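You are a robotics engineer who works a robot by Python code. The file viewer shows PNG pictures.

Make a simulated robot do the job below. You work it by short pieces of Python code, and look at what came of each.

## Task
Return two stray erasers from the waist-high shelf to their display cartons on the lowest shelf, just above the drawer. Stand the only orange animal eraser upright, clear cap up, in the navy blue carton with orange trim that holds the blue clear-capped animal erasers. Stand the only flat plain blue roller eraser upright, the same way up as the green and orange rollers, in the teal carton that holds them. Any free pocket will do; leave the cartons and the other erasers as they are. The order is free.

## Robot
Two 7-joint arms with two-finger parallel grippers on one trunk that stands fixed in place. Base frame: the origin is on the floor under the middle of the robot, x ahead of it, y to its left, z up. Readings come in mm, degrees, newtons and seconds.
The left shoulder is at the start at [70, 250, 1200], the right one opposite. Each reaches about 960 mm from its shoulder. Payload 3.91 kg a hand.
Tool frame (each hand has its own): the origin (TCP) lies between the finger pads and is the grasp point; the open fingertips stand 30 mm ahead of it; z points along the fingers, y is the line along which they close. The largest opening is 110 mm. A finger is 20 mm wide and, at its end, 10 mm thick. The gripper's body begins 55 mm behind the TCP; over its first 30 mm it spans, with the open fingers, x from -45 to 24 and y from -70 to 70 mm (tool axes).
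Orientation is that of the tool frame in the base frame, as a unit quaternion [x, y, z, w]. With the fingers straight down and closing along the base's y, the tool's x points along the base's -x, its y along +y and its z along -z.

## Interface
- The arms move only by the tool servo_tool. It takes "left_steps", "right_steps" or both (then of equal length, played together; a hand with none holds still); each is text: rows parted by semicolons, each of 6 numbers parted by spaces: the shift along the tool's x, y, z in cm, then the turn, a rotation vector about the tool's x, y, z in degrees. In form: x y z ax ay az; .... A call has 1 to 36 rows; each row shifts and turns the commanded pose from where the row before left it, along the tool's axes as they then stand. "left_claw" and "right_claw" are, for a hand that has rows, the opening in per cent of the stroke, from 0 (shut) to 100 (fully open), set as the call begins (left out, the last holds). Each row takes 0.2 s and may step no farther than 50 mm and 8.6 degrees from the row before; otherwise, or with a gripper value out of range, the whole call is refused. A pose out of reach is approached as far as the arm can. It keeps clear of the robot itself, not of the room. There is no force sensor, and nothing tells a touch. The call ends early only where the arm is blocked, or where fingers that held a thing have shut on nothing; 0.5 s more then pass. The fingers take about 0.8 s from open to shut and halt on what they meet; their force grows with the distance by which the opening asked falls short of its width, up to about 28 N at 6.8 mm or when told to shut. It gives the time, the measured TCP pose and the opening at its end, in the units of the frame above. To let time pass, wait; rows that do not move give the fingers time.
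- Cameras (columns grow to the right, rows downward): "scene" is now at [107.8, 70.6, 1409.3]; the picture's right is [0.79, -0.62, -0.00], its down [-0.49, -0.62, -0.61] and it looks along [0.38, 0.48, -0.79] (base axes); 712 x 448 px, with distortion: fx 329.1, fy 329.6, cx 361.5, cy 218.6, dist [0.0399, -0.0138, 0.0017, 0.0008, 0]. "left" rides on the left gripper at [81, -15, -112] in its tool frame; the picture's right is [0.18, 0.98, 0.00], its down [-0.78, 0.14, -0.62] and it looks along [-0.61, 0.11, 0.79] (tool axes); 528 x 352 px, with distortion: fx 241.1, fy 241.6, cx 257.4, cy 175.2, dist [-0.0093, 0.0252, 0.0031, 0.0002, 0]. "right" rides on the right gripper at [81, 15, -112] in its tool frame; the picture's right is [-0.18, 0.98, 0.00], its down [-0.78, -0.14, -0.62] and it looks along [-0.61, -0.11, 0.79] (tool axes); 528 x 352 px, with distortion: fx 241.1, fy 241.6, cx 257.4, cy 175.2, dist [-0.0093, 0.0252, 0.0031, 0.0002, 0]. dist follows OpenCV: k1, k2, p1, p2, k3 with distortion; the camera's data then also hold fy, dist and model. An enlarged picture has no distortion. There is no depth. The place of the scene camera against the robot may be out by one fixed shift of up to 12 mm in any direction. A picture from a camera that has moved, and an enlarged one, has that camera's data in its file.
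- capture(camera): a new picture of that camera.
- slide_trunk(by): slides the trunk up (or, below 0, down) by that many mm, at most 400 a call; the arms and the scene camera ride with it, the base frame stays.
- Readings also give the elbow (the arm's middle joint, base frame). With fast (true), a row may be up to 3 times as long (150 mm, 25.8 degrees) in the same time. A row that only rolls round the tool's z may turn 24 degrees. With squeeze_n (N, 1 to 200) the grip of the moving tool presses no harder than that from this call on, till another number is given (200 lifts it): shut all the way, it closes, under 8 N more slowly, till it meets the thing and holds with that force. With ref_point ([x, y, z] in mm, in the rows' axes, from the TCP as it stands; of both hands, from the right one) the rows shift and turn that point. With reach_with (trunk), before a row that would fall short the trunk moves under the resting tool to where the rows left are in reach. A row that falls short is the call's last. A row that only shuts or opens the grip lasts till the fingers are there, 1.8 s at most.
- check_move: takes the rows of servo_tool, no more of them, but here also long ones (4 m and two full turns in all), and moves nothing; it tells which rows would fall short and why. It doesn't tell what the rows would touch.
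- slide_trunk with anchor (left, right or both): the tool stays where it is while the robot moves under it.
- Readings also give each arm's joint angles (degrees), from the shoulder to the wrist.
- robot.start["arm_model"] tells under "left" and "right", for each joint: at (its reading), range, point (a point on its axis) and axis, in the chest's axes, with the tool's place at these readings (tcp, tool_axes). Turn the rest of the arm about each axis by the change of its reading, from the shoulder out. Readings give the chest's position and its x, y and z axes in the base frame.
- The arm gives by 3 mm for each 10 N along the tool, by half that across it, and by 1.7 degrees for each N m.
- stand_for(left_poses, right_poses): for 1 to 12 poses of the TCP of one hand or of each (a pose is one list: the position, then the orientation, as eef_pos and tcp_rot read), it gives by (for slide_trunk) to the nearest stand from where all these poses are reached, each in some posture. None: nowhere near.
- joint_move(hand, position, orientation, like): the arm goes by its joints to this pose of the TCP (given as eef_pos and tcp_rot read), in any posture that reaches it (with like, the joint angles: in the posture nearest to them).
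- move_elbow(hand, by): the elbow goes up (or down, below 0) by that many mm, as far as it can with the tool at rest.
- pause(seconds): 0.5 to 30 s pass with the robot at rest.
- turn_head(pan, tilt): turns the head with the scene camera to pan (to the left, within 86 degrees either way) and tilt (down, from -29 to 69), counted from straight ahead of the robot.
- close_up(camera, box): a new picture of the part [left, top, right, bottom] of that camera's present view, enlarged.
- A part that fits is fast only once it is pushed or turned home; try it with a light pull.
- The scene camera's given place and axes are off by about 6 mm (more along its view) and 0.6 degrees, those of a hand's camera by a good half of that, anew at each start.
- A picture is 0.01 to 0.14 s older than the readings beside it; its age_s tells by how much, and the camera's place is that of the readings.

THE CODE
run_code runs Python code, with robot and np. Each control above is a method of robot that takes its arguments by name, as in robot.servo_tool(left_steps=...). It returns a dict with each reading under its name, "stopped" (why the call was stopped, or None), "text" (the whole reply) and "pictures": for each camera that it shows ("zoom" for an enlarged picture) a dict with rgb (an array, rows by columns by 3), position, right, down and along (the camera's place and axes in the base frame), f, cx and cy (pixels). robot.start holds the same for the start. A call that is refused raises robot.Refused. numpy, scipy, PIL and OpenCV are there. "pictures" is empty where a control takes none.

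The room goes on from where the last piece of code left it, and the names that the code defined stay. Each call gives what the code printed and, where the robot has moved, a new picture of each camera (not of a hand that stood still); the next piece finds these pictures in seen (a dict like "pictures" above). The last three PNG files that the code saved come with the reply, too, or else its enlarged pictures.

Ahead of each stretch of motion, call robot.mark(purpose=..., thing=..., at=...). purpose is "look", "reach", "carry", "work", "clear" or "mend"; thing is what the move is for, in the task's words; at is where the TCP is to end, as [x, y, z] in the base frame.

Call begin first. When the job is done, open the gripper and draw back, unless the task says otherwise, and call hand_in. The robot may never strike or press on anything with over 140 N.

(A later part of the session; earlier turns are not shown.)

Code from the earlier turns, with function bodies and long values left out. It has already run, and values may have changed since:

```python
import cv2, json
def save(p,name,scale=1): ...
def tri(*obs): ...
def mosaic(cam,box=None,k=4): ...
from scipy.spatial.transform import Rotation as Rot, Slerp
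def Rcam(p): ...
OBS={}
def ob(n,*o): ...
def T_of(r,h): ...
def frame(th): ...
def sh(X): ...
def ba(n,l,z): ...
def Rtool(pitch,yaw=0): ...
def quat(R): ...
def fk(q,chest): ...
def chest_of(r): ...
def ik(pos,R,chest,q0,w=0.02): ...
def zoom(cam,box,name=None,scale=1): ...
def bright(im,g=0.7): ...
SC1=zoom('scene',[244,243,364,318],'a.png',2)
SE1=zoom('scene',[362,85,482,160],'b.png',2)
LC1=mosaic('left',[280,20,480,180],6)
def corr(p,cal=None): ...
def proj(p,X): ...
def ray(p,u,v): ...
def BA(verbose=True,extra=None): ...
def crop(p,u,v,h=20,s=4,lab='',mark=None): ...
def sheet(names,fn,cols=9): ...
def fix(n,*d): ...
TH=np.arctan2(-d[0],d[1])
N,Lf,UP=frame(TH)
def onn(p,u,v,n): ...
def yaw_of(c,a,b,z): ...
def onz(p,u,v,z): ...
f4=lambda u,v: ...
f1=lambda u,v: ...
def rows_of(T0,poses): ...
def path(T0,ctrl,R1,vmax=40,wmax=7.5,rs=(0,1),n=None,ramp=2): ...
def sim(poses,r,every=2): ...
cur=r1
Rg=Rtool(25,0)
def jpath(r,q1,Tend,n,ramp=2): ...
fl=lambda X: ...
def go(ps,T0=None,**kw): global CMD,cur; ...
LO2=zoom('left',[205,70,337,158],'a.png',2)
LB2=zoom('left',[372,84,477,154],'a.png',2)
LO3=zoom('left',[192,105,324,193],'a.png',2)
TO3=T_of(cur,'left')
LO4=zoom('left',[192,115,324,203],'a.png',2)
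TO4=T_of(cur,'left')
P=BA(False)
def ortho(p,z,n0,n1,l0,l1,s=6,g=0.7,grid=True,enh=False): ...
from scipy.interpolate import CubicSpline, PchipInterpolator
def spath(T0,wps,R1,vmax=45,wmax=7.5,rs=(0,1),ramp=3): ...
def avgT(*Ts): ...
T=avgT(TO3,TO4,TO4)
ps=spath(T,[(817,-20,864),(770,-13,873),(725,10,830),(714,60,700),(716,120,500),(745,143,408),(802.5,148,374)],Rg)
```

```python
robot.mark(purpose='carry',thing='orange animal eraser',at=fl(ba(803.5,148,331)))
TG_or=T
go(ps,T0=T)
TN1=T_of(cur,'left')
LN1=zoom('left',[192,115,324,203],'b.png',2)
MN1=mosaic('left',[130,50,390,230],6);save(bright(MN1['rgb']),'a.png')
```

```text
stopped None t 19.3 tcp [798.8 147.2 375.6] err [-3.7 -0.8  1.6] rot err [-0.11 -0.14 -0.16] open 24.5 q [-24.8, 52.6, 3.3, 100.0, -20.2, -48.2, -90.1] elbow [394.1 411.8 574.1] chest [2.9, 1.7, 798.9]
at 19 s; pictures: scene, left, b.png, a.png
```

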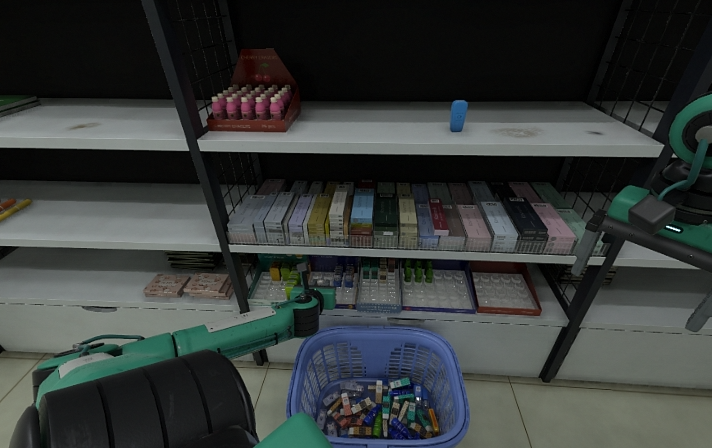

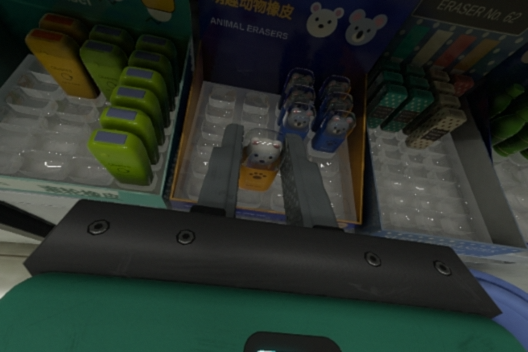

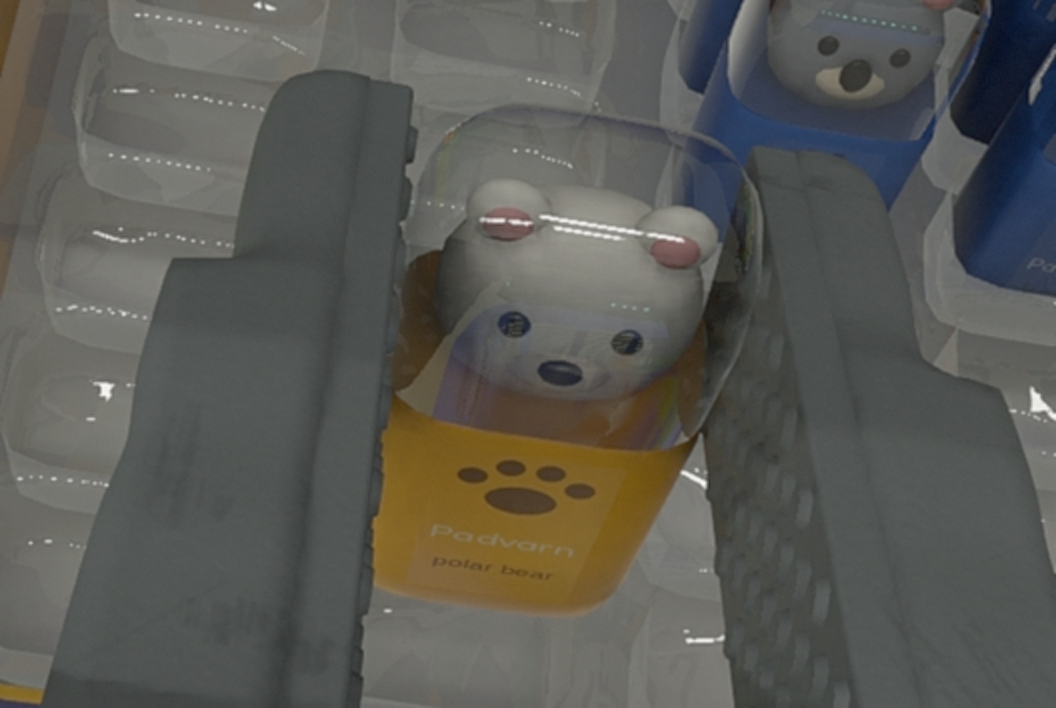

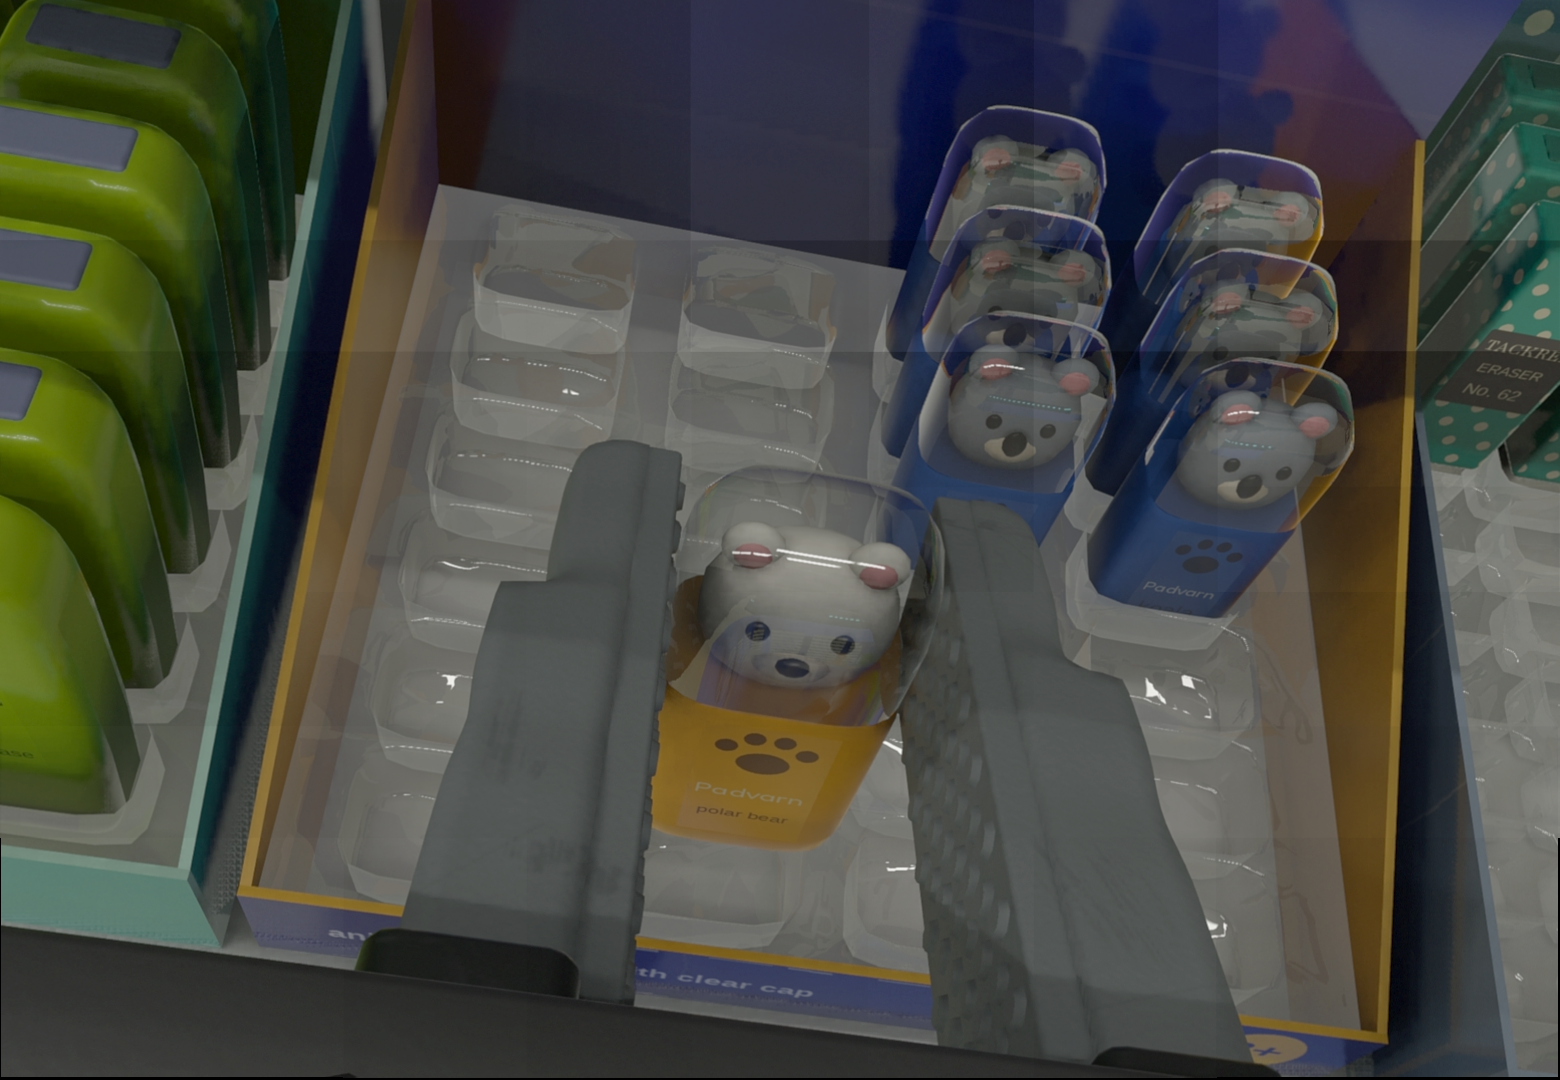

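```python
MT1=mosaic('left',[0,10,200,220],6);save(bright(MT1['rgb']),'b.png')
c=corr(MN1)
print({k:proj(c,P[k])[0].round(1) for k in('navyFL','navyFR','tealFR','bpaw2','navy3')})
print({k:proj(corr(MT1),P[k])[0].round(1) for k in('g1','g2','g3','g4','glogo','ologo','tealFR')})
# eraser in camera frame, from grasp picture (eraser still on the shelf)
c4=corr(LO4);print('paw at grasp',sh(onz(c4,520,501.5,P['paw'][2])),'nose',sh(onz(c4,559.5,374,P['nose'][2])))
def camT(c): return c['position'],np.stack([c['right'],c['down'],c['along']],1)
paw4=onz(c4,520,501.5,P['paw'][2])
def foot(ctr,w,d,r,yaw=0):
    n,l,_=frame(TH+np.radians(yaw));o=[]
    for k,(a,b) in enumerate([(1,1),(-1,1),(-1,-1),(1,-1)]):
        for t in np.linspace(0,np.pi/2,6)+k*np.pi/2: o.append(ctr+n*(a*(d/2-r)+r*np.cos(t))+l*(b*(w/2-r)+r*np.sin(t)))
    return np.array(o)
def xfer(X,ca,cb):
    (pa,Ra),(pb,Rb)=camT(ca),camT(cb);return pb+((X-pa)@Ra)@Rb.T
bot4=paw4+8.3*N-25.5*UP
b=xfer(bot4,c4,c);print('bottom now',sh(b),'axis',sh((xfer(bot4+100*UP,c4,c)-b)))
def draw(im,X,n1,l1,s,col):
    Q=np.stack([(l1-X@Lf)*s,(n1-X@N)*s],1);cv2.polylines(im,[np.round(Q).astype('int32')],True,col,1,cv2.LINE_AA)
im=ortho(MN1,300,790,940,45,215,s=8,enh=3)
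draw(im,xfer(foot(bot4,25,16.6,5),c4,c),940,215,8,(255,0,0))
for n in(817.3,881.3,924):
    for l in(184,148,112,76): draw(im,foot(ba(n,l,300),27,19.5,5),940,215,8,(0,255,0)) if not(n<820 and l==148) else None
save(im,'a.png')
```

```text
{'navyFL': array([236.4, 896.1]), 'navyFR': array([1398.7, 1060.8]), 'tealFR': array([183.1, 879.4]), 'bpaw2': array([1199.9,  573.9]), 'navy3': array([1252.3, 1059.4])}
{'g1': array([660.6, 774.1]), 'g2': array([731.2, 628.4]), 'g3': array([785.5, 498.2]), 'g4': array([835.8, 383.9]), 'glogo': array([737.8, 969.6]), 'ologo': array([415.4, 410.2]), 'tealFR': array([ 963.1, 1119.4])}
paw at grasp [831.3 -20.4 825.3] nose [833.4 -20.3 841.9]
bottom now [814.2 147.8 328.3] axis [ -0.1  -0.1 100. ]
at 19 s; pictures: b.png, a.png
```

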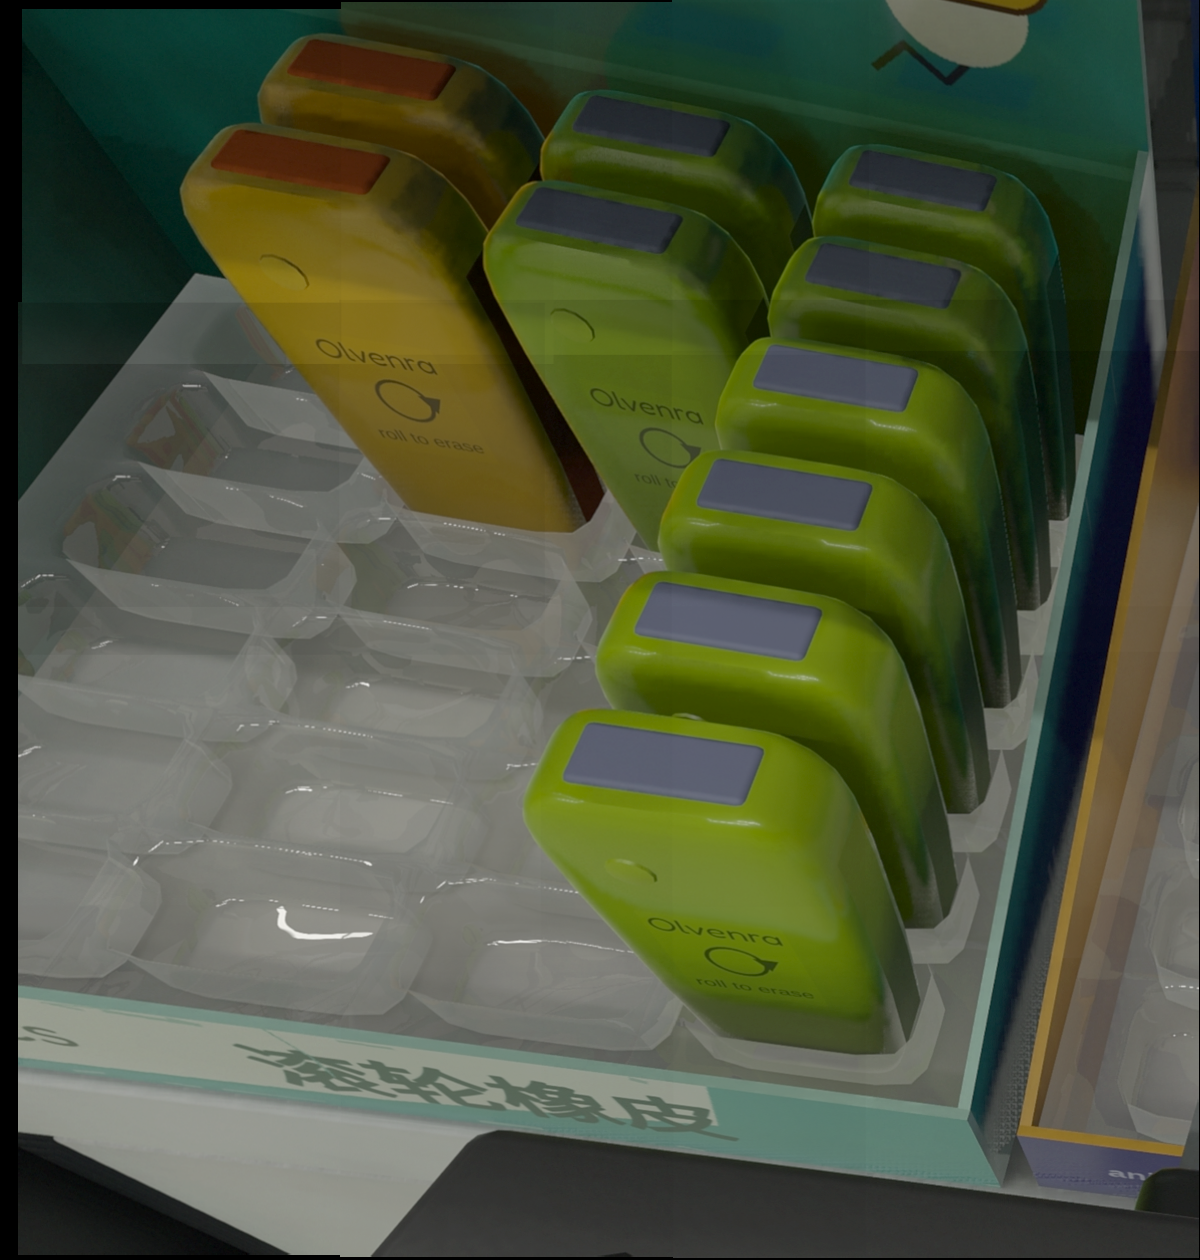

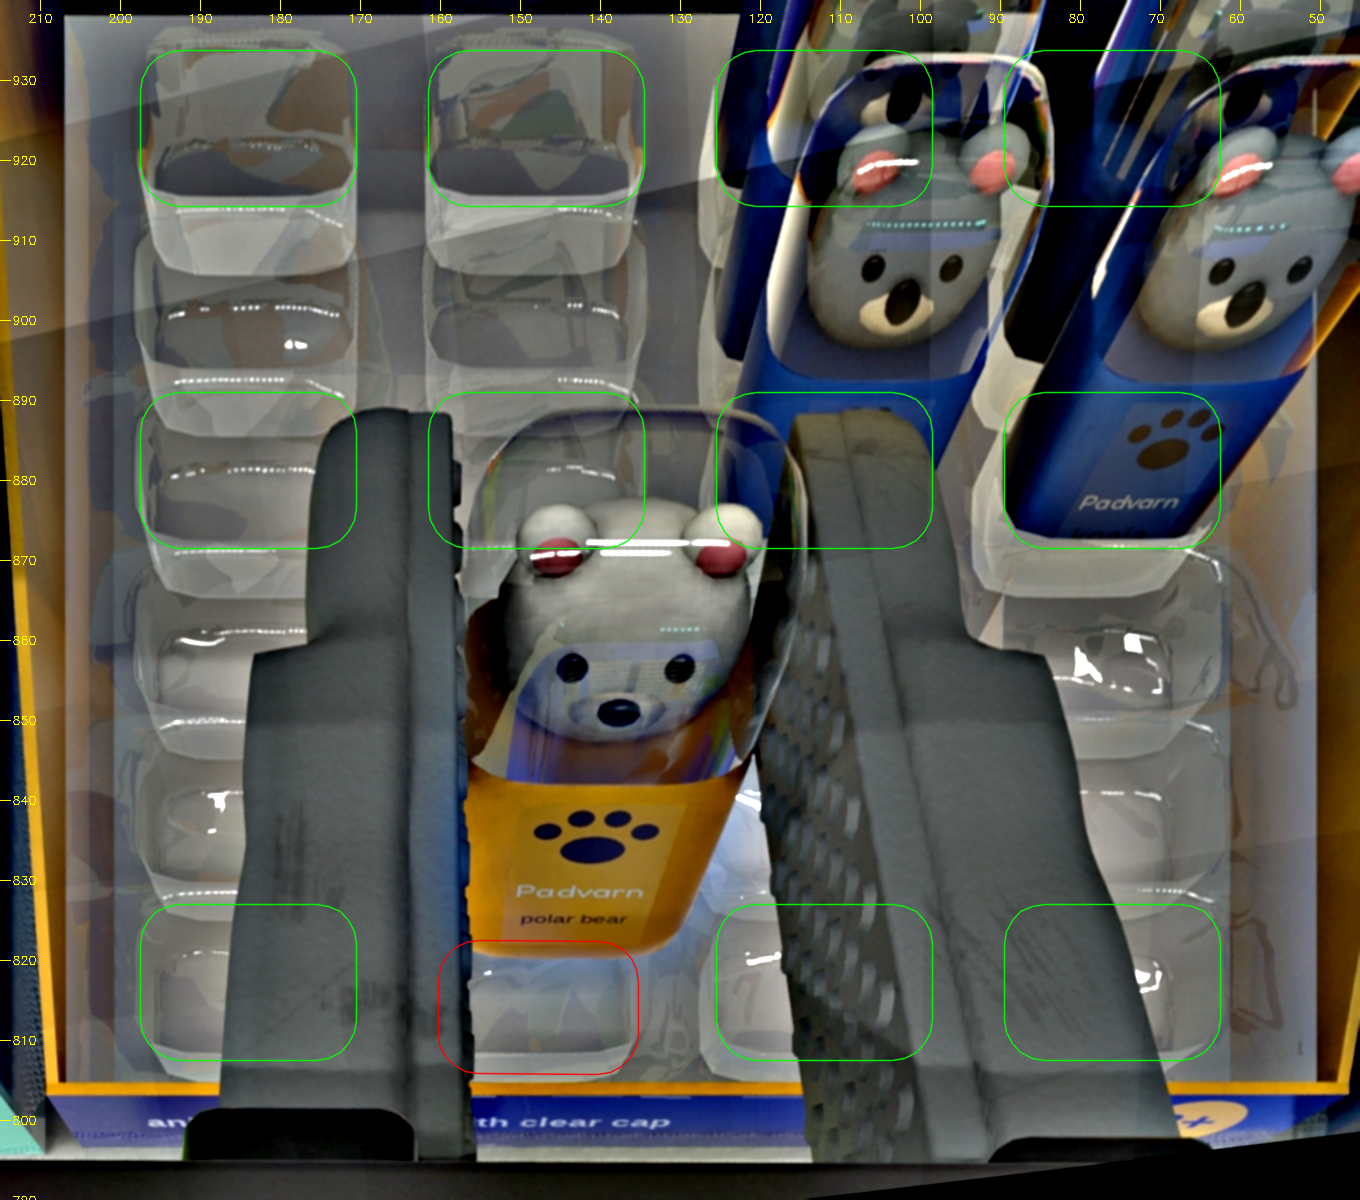

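```python
c2,c3,cs1=corr(LO2),corr(LO3),corr(SE1)
for nm,a,b_,d in [('earL',(414,198),(501,290),(223,305)),('earR',(533,218),(671,318),(291,305)),('head',(458,270),(562,371),(256,355)),('paw',(424.5,440),(514.5,583.5),(254,470))]:
    X,e=tri((c2,*a),(c3,*b_),(cs1,*d));print(nm,sh(X),e)
print('blue paw here',[sh(onz(c,1200,563,z)) for z in(310,311,312)])
print('front wall',[sh(onz(c,*uv,z)) for z in(304,305) for uv in[(238,893),(1388,1043)]])
cT=corr(MT1)
for k,uv in dict(g1=(664,764),g2=(728,621),g3=(785,494),g4=(835,378),glogo=(736,962),ologo=(405,400)).items():
    X,e=tri((cT,*uv),*[(corr(p),u,v) for p,u,v in OBS[k]]);print(k,sh(X),e,sh(onz(cT,*uv,350.3 if len(k)==2 else 319.9)))
# rim height: same rim point from the head camera and from here
save(np.hstack([ortho(p,300,900,940,130,205,s=7,enh=3) for p in(SC1,LC1,MN1)]),'a.png')
```

```text
earL [839.2 -13.6 852. ] [0.2, 0.3, 0.2]
earR [839.  -25.4 852.1] [0.2, 0.2, 0.2]
head [839.2 -19.5 843.3] [0.2, 0.2, 0.1]
paw [830.8 -19.5 825.6] [0.1, 0.1, 0.0]
blue paw here [array([875.7,  74.8, 310. ]), array([874.9,  75.3, 311. ]), array([874.1,  75.8, 312. ])]
front wall [array([802. , 208.1, 304. ]), array([801.9,  48.9, 304. ]), array([801.7, 207.9, 305. ]), array([801.6,  49.5, 305. ])]
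g1 [820.  241.5 350.3] [0.6, 0.1, 0.5] [820.8 241.8 350.3]
g2 [840.  241.6 350. ] [0.5, 0.4, 0.3] [840.4 241.7 350.3]
g3 [859.8 241.7 350.1] [0.3, 0.3, 0.2] [859.9 241.6 350.3]
g4 [879.1 241.7 350.4] [0.4, 0.4, 0.1] [879.7 241.8 350.3]
glogo [812.8 241.3 319.9] [0.5, 0.1, 0.4] [813.3 241.7 319.9]
ologo [891.  310.6 320.2] [0.7, 0.7, 0.2] [892.1 311.4 319.9]
at 19 s; pictures: a.png
```

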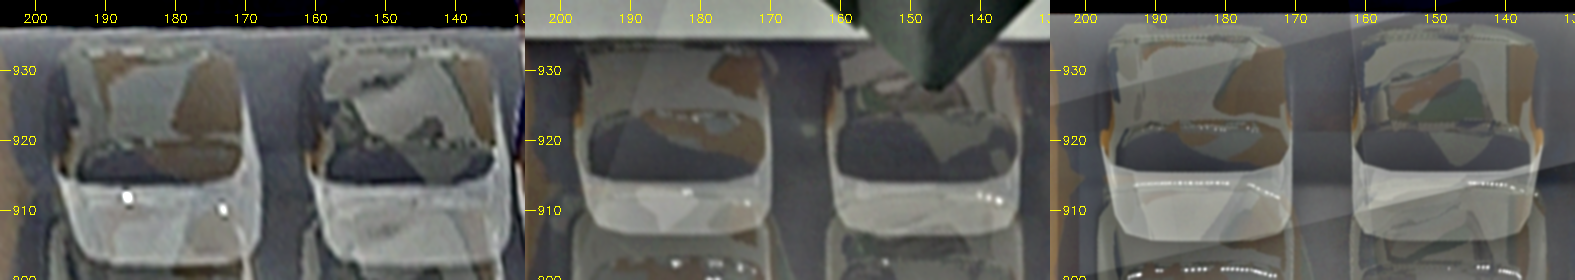

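```python
def nudge(dn,dl,dz,vmax=10,rv=None,**kw):
    p,R=T_of(cur,'left');R=CMD[1]
    R1=R if rv is None else Rot.from_rotvec(np.radians(ba(*rv))).as_matrix()@R
    go(path((p,R),[p+ba(dn,dl,dz)],R1,vmax=vmax,ramp=1),T0=(p,R),**kw)
nudge(4.0,0.2,-23.5)
MN2=mosaic('left',[130,50,390,230],6);c=corr(MN2)
b=xfer(bot4,c4,c);print('bottom now',sh(b),'axis',sh((xfer(bot4+100*UP,c4,c)-b)))
im=ortho(MN2,300,790,940,45,215,s=8,enh=3)
draw(im,xfer(foot(bot4,25,16.8,5),c4,c),940,215,8,(255,0,0))
save(im,'a.png');print(proj(c,xfer(paw4,c4,c)))
```

```text
stopped None t 21.0 tcp [807.  148.3 352.1] err [4.2 0.9 0. ] rot err [-0.11 -0.14 -0.16] open 24.5 q [-22.0, 50.6, 1.1, 95.8, -22.9, -45.7, -89.1] elbow [390.7 401.  556. ] chest [2.9, 1.7, 798.9]
bottom now [820.  146.5 304.8] axis [  0.1  -0.1 100. ]
[[761.76981818 763.97516883]]
at 21 s; pictures: scene, left, a.png
```

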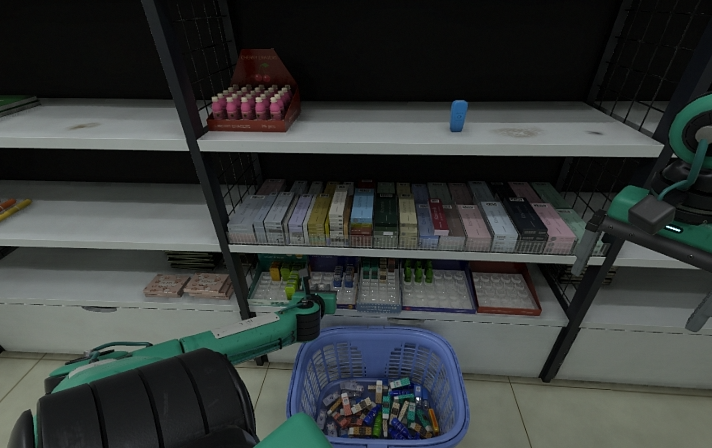

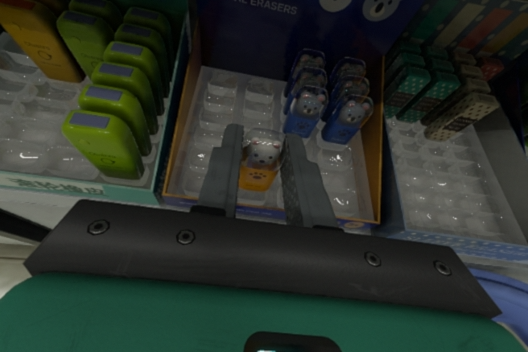

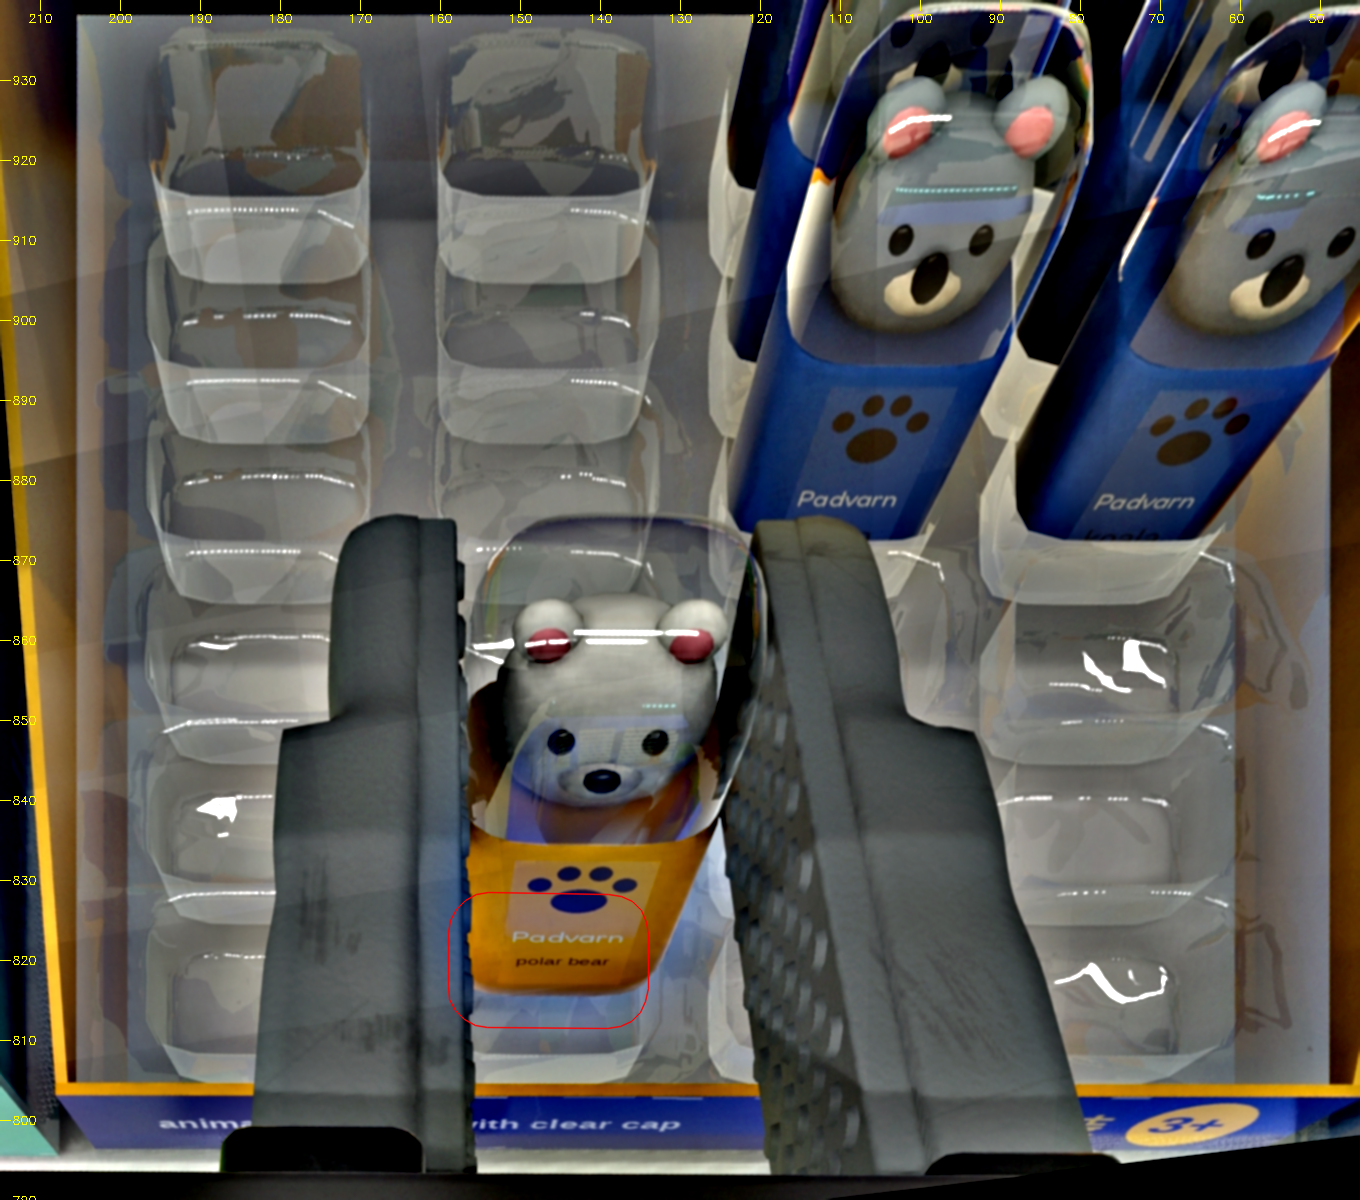

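```python
nudge(-1.7,0.3,-5.0,vmax=5)
def look_navy():
    global MN,c
    MN=mosaic('left',[130,50,390,230],6);c=corr(MN)
    b=xfer(bot4,c4,c);print('bottom now',sh(b),'axis',sh((xfer(bot4+100*UP,c4,c)-b)))
    im=ortho(MN,300,790,940,45,215,s=8,enh=3)
    draw(im,xfer(foot(bot4,25,16.8,5),c4,c),940,215,8,(255,0,0))
    save(im,'a.png');zoom('left',[192,115,324,203],'b.png',2)
look_navy()
```

```text
stopped None t 22.1 tcp [803.5 148.2 346.6] err [-1.8 -0.4 -0.5] rot err [-0.11 -0.14 -0.16] open 24.5 q [-21.9, 50.1, 0.9, 95.3, -23.6, -45.5, -88.8] elbow [386.7 399.7 556.3] chest [2.9, 1.7, 798.9]
bottom now [818.1 146.1 300. ] axis [  0.2  -0.1 100. ]
at 22 s; pictures: scene, left, a.png, b.png
```

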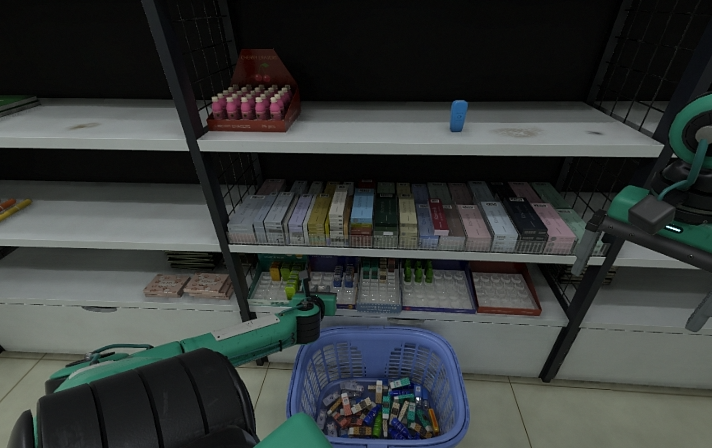

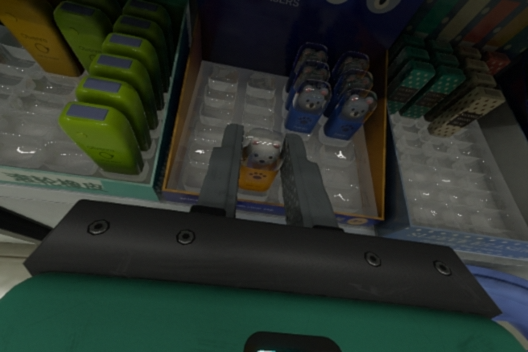

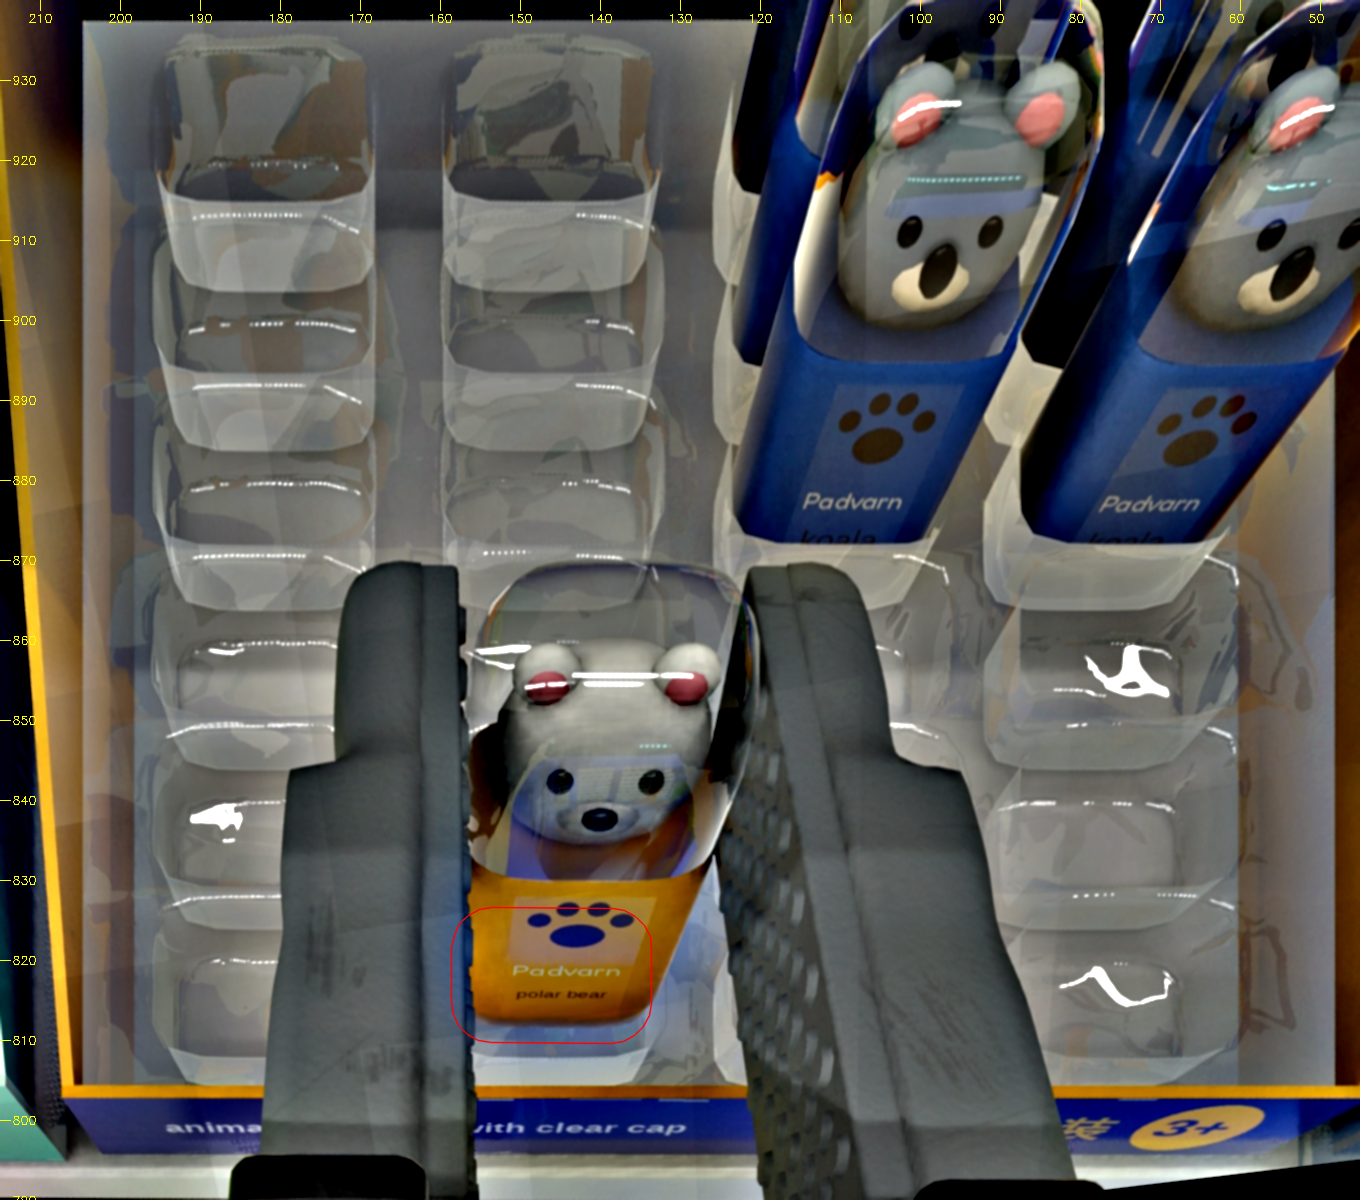

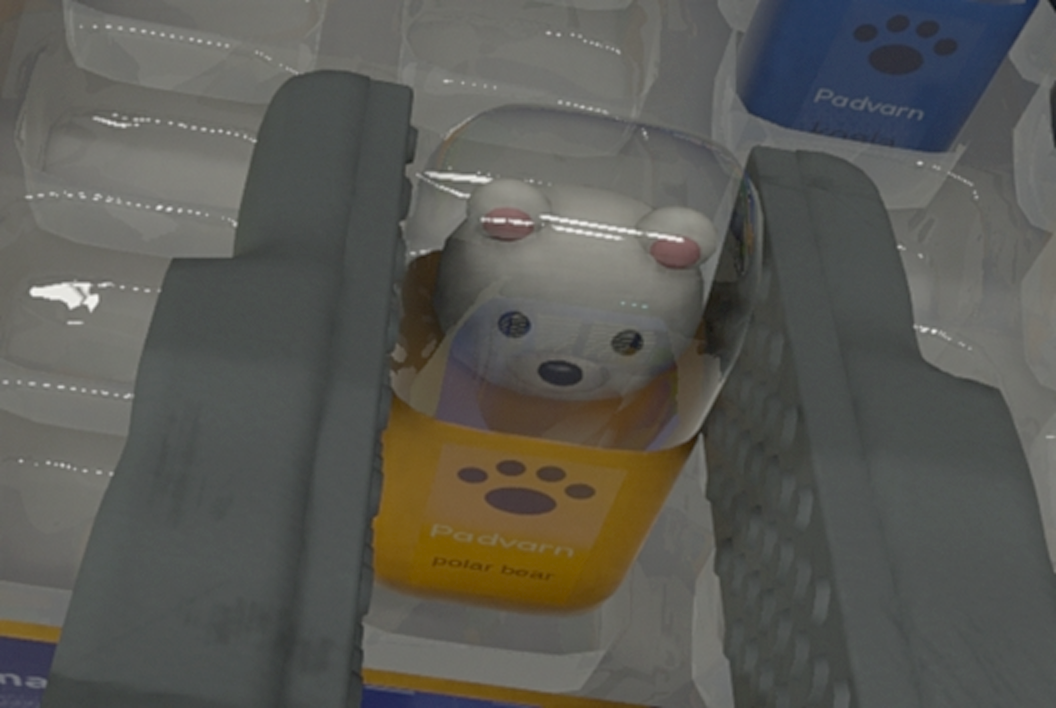

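```python
nudge(-0.4,0,-14.2,vmax=5)
look_navy()
```

```text
stopped None t 23.2 tcp [803.8 147.8 332.6] err [ 0.7 -0.4  0.2] rot err [-0.17 -0.11 -0.07] open 24.5 q [-20.8, 48.8, 0.0, 93.2, -25.6, -44.1, -88.0] elbow [384.8 392.6 547.1] chest [2.9, 1.7, 798.9]
bottom now [818.2 147.3 284.3] axis [  0.2  -0.2 100. ]
at 23 s; pictures: scene, left, a.png, b.png
```

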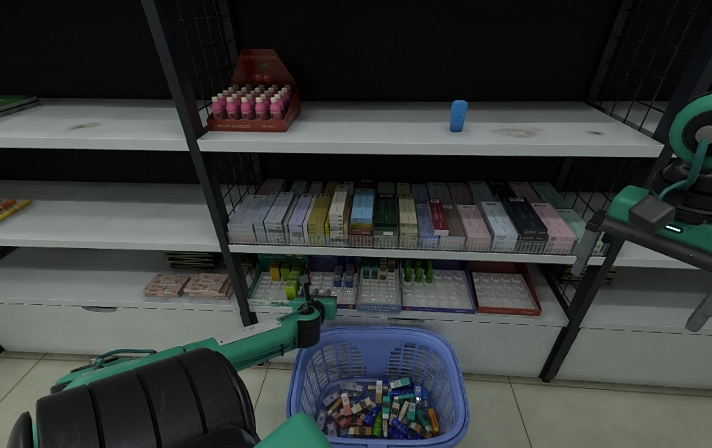

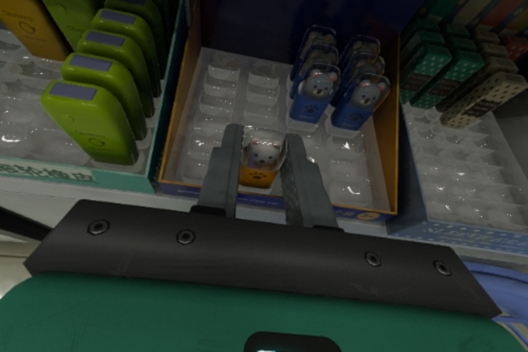

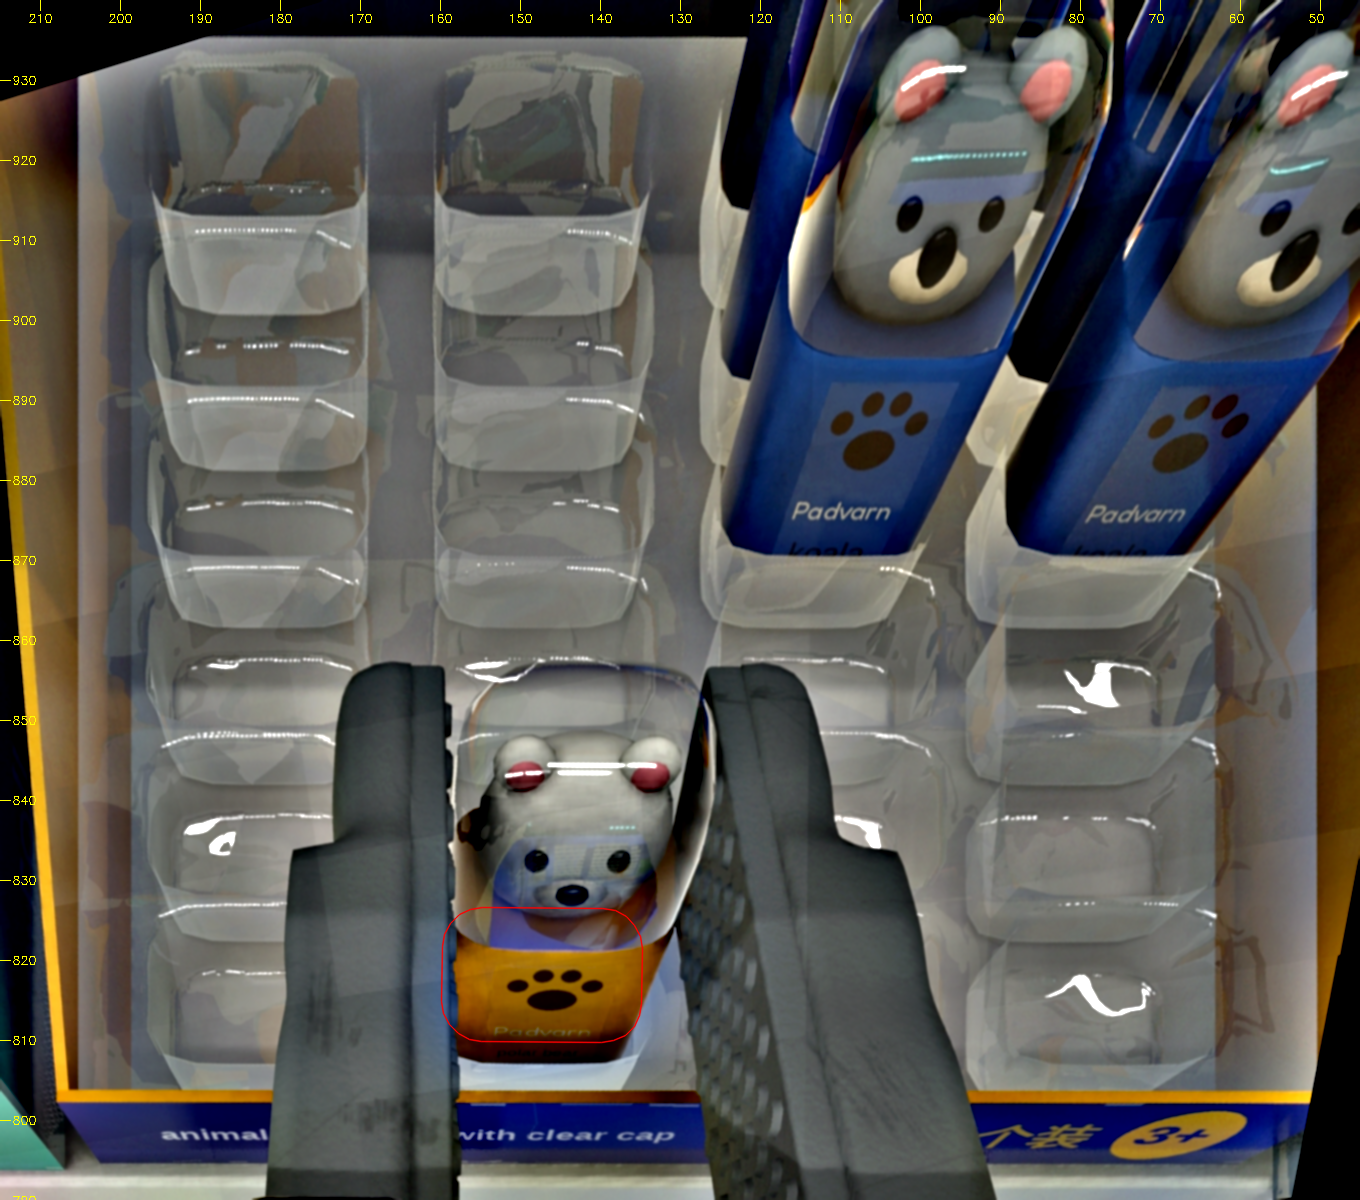

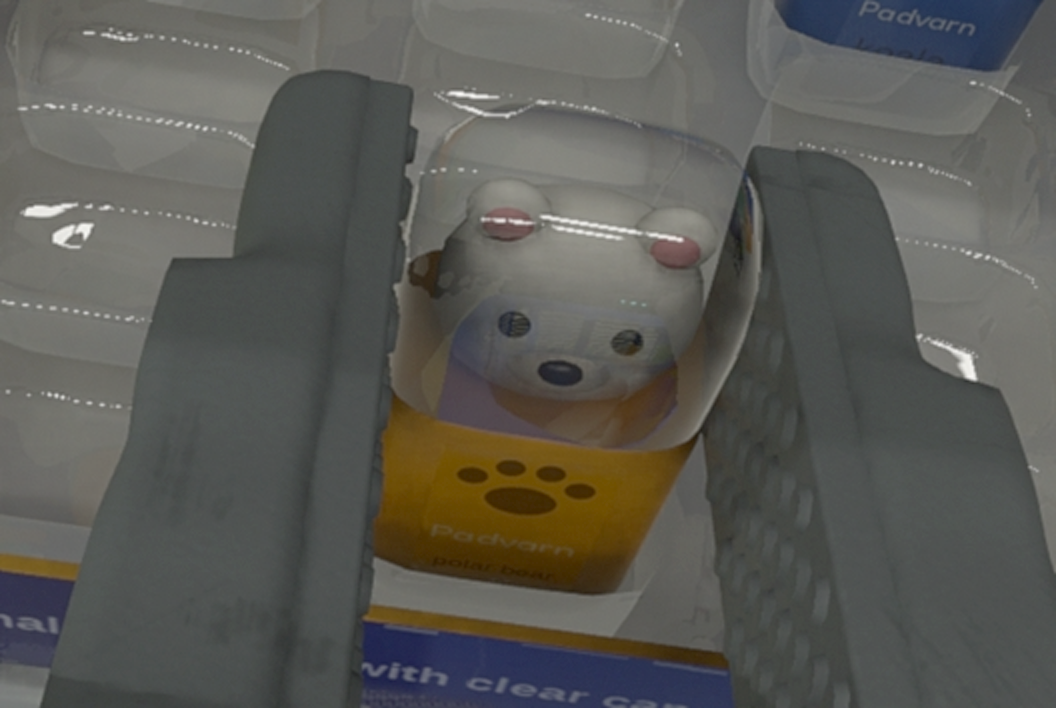

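```python
robot.mark(purpose='clear',thing='orange animal eraser',at=fl(ba(745,146,362)))
go([T_of(cur,'left')],left_claw=50)
zoom('left',[192,115,324,203],'a.png',2)
cb=corr(LB2);Q=np.array([sh(onz(cb,*uv,865.5)) for uv in[(680,120),(850,129),(886,195),(716,186)]]);print(Q,Q.mean(0))
print(yaw_of(cb,(680,120),(850,129),865.5),yaw_of(cb,(886,195),(716,186),865.5),yaw_of(cb,(225,632),(360,636),801))
Rb=Rtool(25,9);Gb=ba(858.7,-176.6,851);preb=Gb-Rb[:,2]*(16+70)
T=(T_of(cur,'left')[0],Rg)
ps=spath(T,[(748,146,361),(718,118,450),(714,-30,700),(722,-150,850),(750,-190,893),sh(preb)],Rb,rs=(.15,.9))
print(sh(preb),len(ps));sim(ps,cur);print(robot.check_move(left_steps=rows_of(T,ps))['text'])
```

```text
stopped None t 23.8 tcp [803.4 147.7 332.1] err [-0.4 -0.1 -0.5] rot err [ 0.03  0.16 -0.16] open 54.7 q [-20.8, 48.8, -0.1, 93.2, -25.5, -44.1, -88.0] elbow [384.8 392.6 547.1] chest [2.9, 1.7, 798.9]
[[ 860.8 -167.5  865.5]
 [ 863.9 -184.6  865.5]
 [ 856.5 -185.5  865.5]
 [ 853.6 -168.7  865.5]] [ 858.7   -176.575  865.5  ]
10.3 9.8 8.8
[ 781.7 -188.8  887.3] 20
0 [792.8 147.6 335.2] q [-22.  49.   0.  95. -26. -45. -88.] e0.0 elb [380. 397. 547.] maxn tip/body/cam 824.3 753.1 758.1 z 313.4 502.8
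2 [746.5 145.8 363. ] q [-30.  49.   4. 105. -25. -51. -88.] e0.0 elb [358. 422. 562.] maxn tip/body/cam 777.9 706.8 711.7 z 341.2 530.6
4 [718.6 121.3 441.6] q [-34.  53.   9. 119. -18. -63. -94.] e0.0 elb [368. 437. 588.] maxn tip/body/cam 750.8 679.7 684.0 z 419.8 609.2
6 [715.9  84.5 521.3] q [-27.  57.   9. 127.  -9. -76. -99.] e0.0 elb [408. 423. 600.] maxn tip/body/cam 749.7 678.8 681.6 z 499.5 688.9
8 [714.6  39.7 596.8] q [  -9.   60.    2.  131.   -2.  -90. -105.] e0.0 elb [461. 382. 600.] maxn tip/body/cam 749.9 679.2 680.6 z 575.1 764.5
10 [714.   -9.2 669.9] q [  15.   56.   -9.  131.    1. -104. -114.] e0.0 elb [513. 308. 588.] maxn tip/body/cam 750.9 680.5 680.4 z 648.1 837.5
12 [714.5 -60.2 741.4] q [  36.   48.  -17.  127.   -2. -115. -123.] e0.1 elb [557. 211. 592.] maxn tip/body/cam 752.9 682.8 681.3 z 719.7 909.0
14 [ 718.  -115.3  809.8] q [  47.   20.   -8.  119.  -29. -115. -153.] e0.0 elb [525.  22. 557.] maxn tip/body/cam 757.8 688.0 685.1 z 788.0 977.4
16 [ 730.2 -172.7  874.7] q [  59.   14.  -11.  106.  -35. -115. -156.] e0.0 elb [534. -50. 617.] maxn tip/body/cam 771.4 702.0 697.8 z 853.0 1042.3
18 [ 771.2 -189.6  890.5] q [  63.   14.  -10.   98.  -34. -110. -154.] e0.0 elb [542. -59. 641.] maxn tip/body/cam 812.4 743.0 738.8 z 868.8 1058.2
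19 [ 781.7 -188.8  887.3] q [  63.   14.  -10.   96.  -33. -108. -154.] e0.0 elb [543. -56. 640.] maxn tip/body/cam 822.9 753.4 749.2 z 865.6 1054.9
every row is in reach
at 24 s; pictures: scene, left, a.png
```

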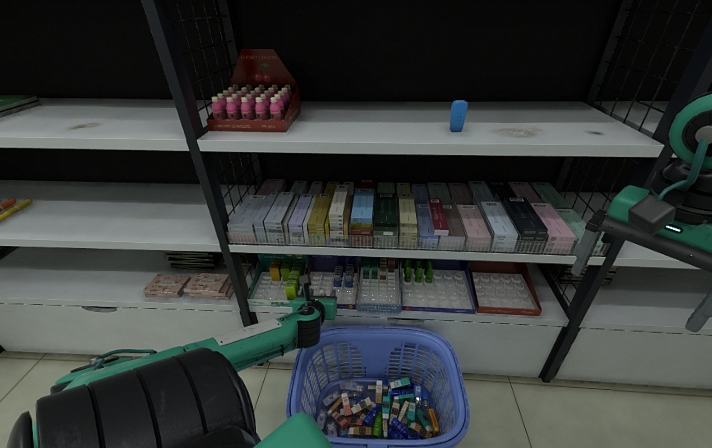

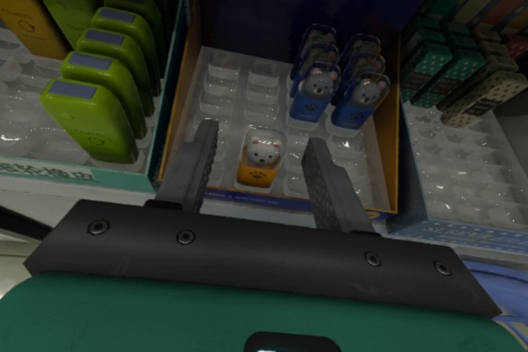

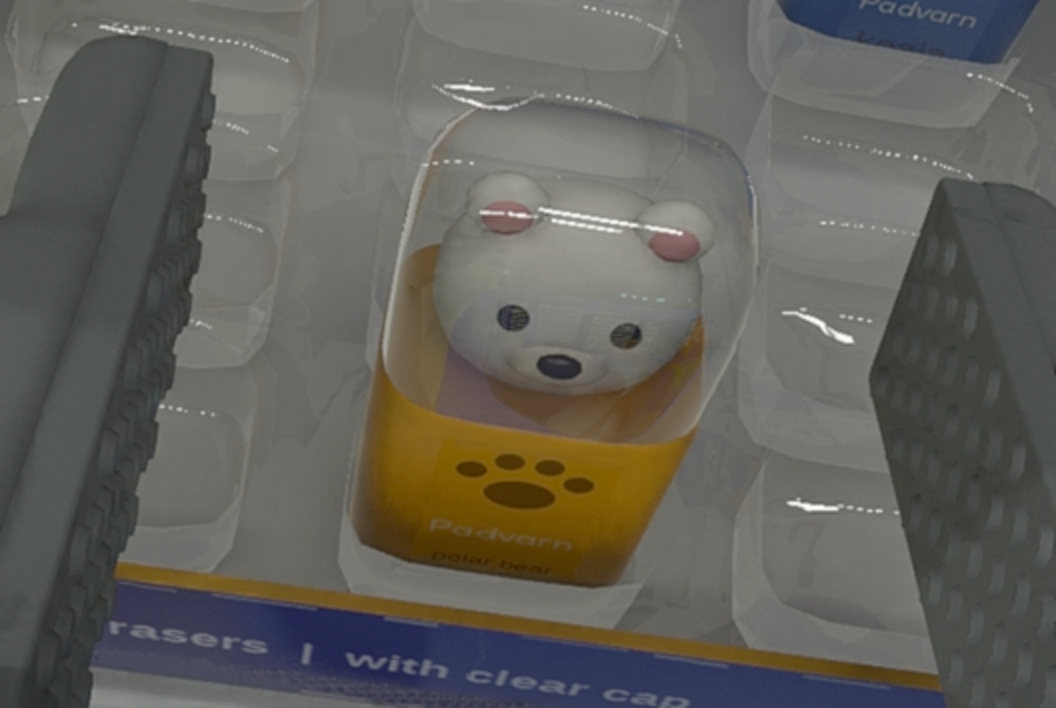

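```python
T=(T_of(cur,'left')[0],Rg)
go(path(T,[ba(745,146,362)],Rg,vmax=25,ramp=1),T0=T)
MT2=mosaic('left',[0,10,400,220],4);save(bright(MT2['rgb']),'a.png')
Rb=Rtool(25,9.8);preb=Gb-Rb[:,2]*(16+70)
T=(T_of(cur,'left')[0],Rg)
ps=spath(T,[(724,125,470),(722,55,700),(726,-35,840),(745,-160,895),sh(preb)],Rb,rs=(.6,1))
print(sh(preb),len(ps));sim(ps,cur);print(robot.check_move(left_steps=rows_of(T,ps))['text'])
```

```text
stopped None t 25.0 tcp [744.9 144.5 361.7] err [-0.1 -1.5 -0.3] rot err [-0.14  0.05 -0.23] open 54.7 q [-30.5, 48.4, 4.5, 106.0, -25.7, -50.9, -88.5] elbow [354.6 423.2 562.6] chest [1.8, 1.1, 799.4]
[ 781.9 -189.9  887.3] 19
0 [742.2 143.  372.3] q [-30.  49.   5. 107. -24. -52. -89.] e0.0 elb [356. 424. 565.] maxn tip/body/cam 773.6 702.5 707.4 z 350.6 540.0
2 [729.3 134.  425.5] q [-34.  52.   9. 116. -19. -58. -92.] e0.0 elb [364. 439. 589.] maxn tip/body/cam 760.7 689.6 694.5 z 403.8 593.2
4 [723.3 115.3 511.9] q [-37.  58.  17. 126.  -8. -67. -98.] e0.0 elb [388. 447. 622.] maxn tip/body/cam 754.7 683.6 688.5 z 490.2 679.5
6 [722.4  92.1 597.6] q [ -33.   64.   24.  132.    3.  -77. -103.] e0.0 elb [425. 440. 650.] maxn tip/body/cam 753.8 682.7 687.6 z 575.8 765.2
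8 [722.   62.8 681.3] q [ -25.   74.   26.  135.   16.  -87. -102.] e0.0 elb [478. 421. 702.] maxn tip/body/cam 753.4 682.3 687.2 z 659.6 848.9
10 [722.7  25.2 761.7] q [-21.  92.  28. 133.  31. -91. -94.] e0.0 elb [523. 394. 815.] maxn tip/body/cam 754.1 683.0 687.9 z 739.9 929.3
12 [725.5 -26.8 833. ] q [-25. 111.  36. 126.  46. -92. -85.] e0.0 elb [541. 334. 931.] maxn tip/body/cam 760.2 689.4 691.4 z 811.3 1000.6
14 [ 732.4 -102.   879. ] q [-32. 127.  43. 115.  55. -92. -80.] e0.0 elb [ 547.  248. 1004.] maxn tip/body/cam 770.4 700.2 699.0 z 857.3 1046.6
16 [ 754.6 -172.2  893.9] q [-39. 138.  46. 102.  60. -91. -78.] e0.0 elb [ 550.  167. 1028.] maxn tip/body/cam 795.4 725.9 722.0 z 872.1 1061.5
18 [ 781.9 -189.9  887.3] q [-43. 140.  46.  96.  59. -89. -79.] e0.0 elb [ 555.  143. 1024.] maxn tip/body/cam 823.9 754.7 749.7 z 865.6 1054.9
every row is in reach
at 25 s; pictures: scene, left, a.png
```

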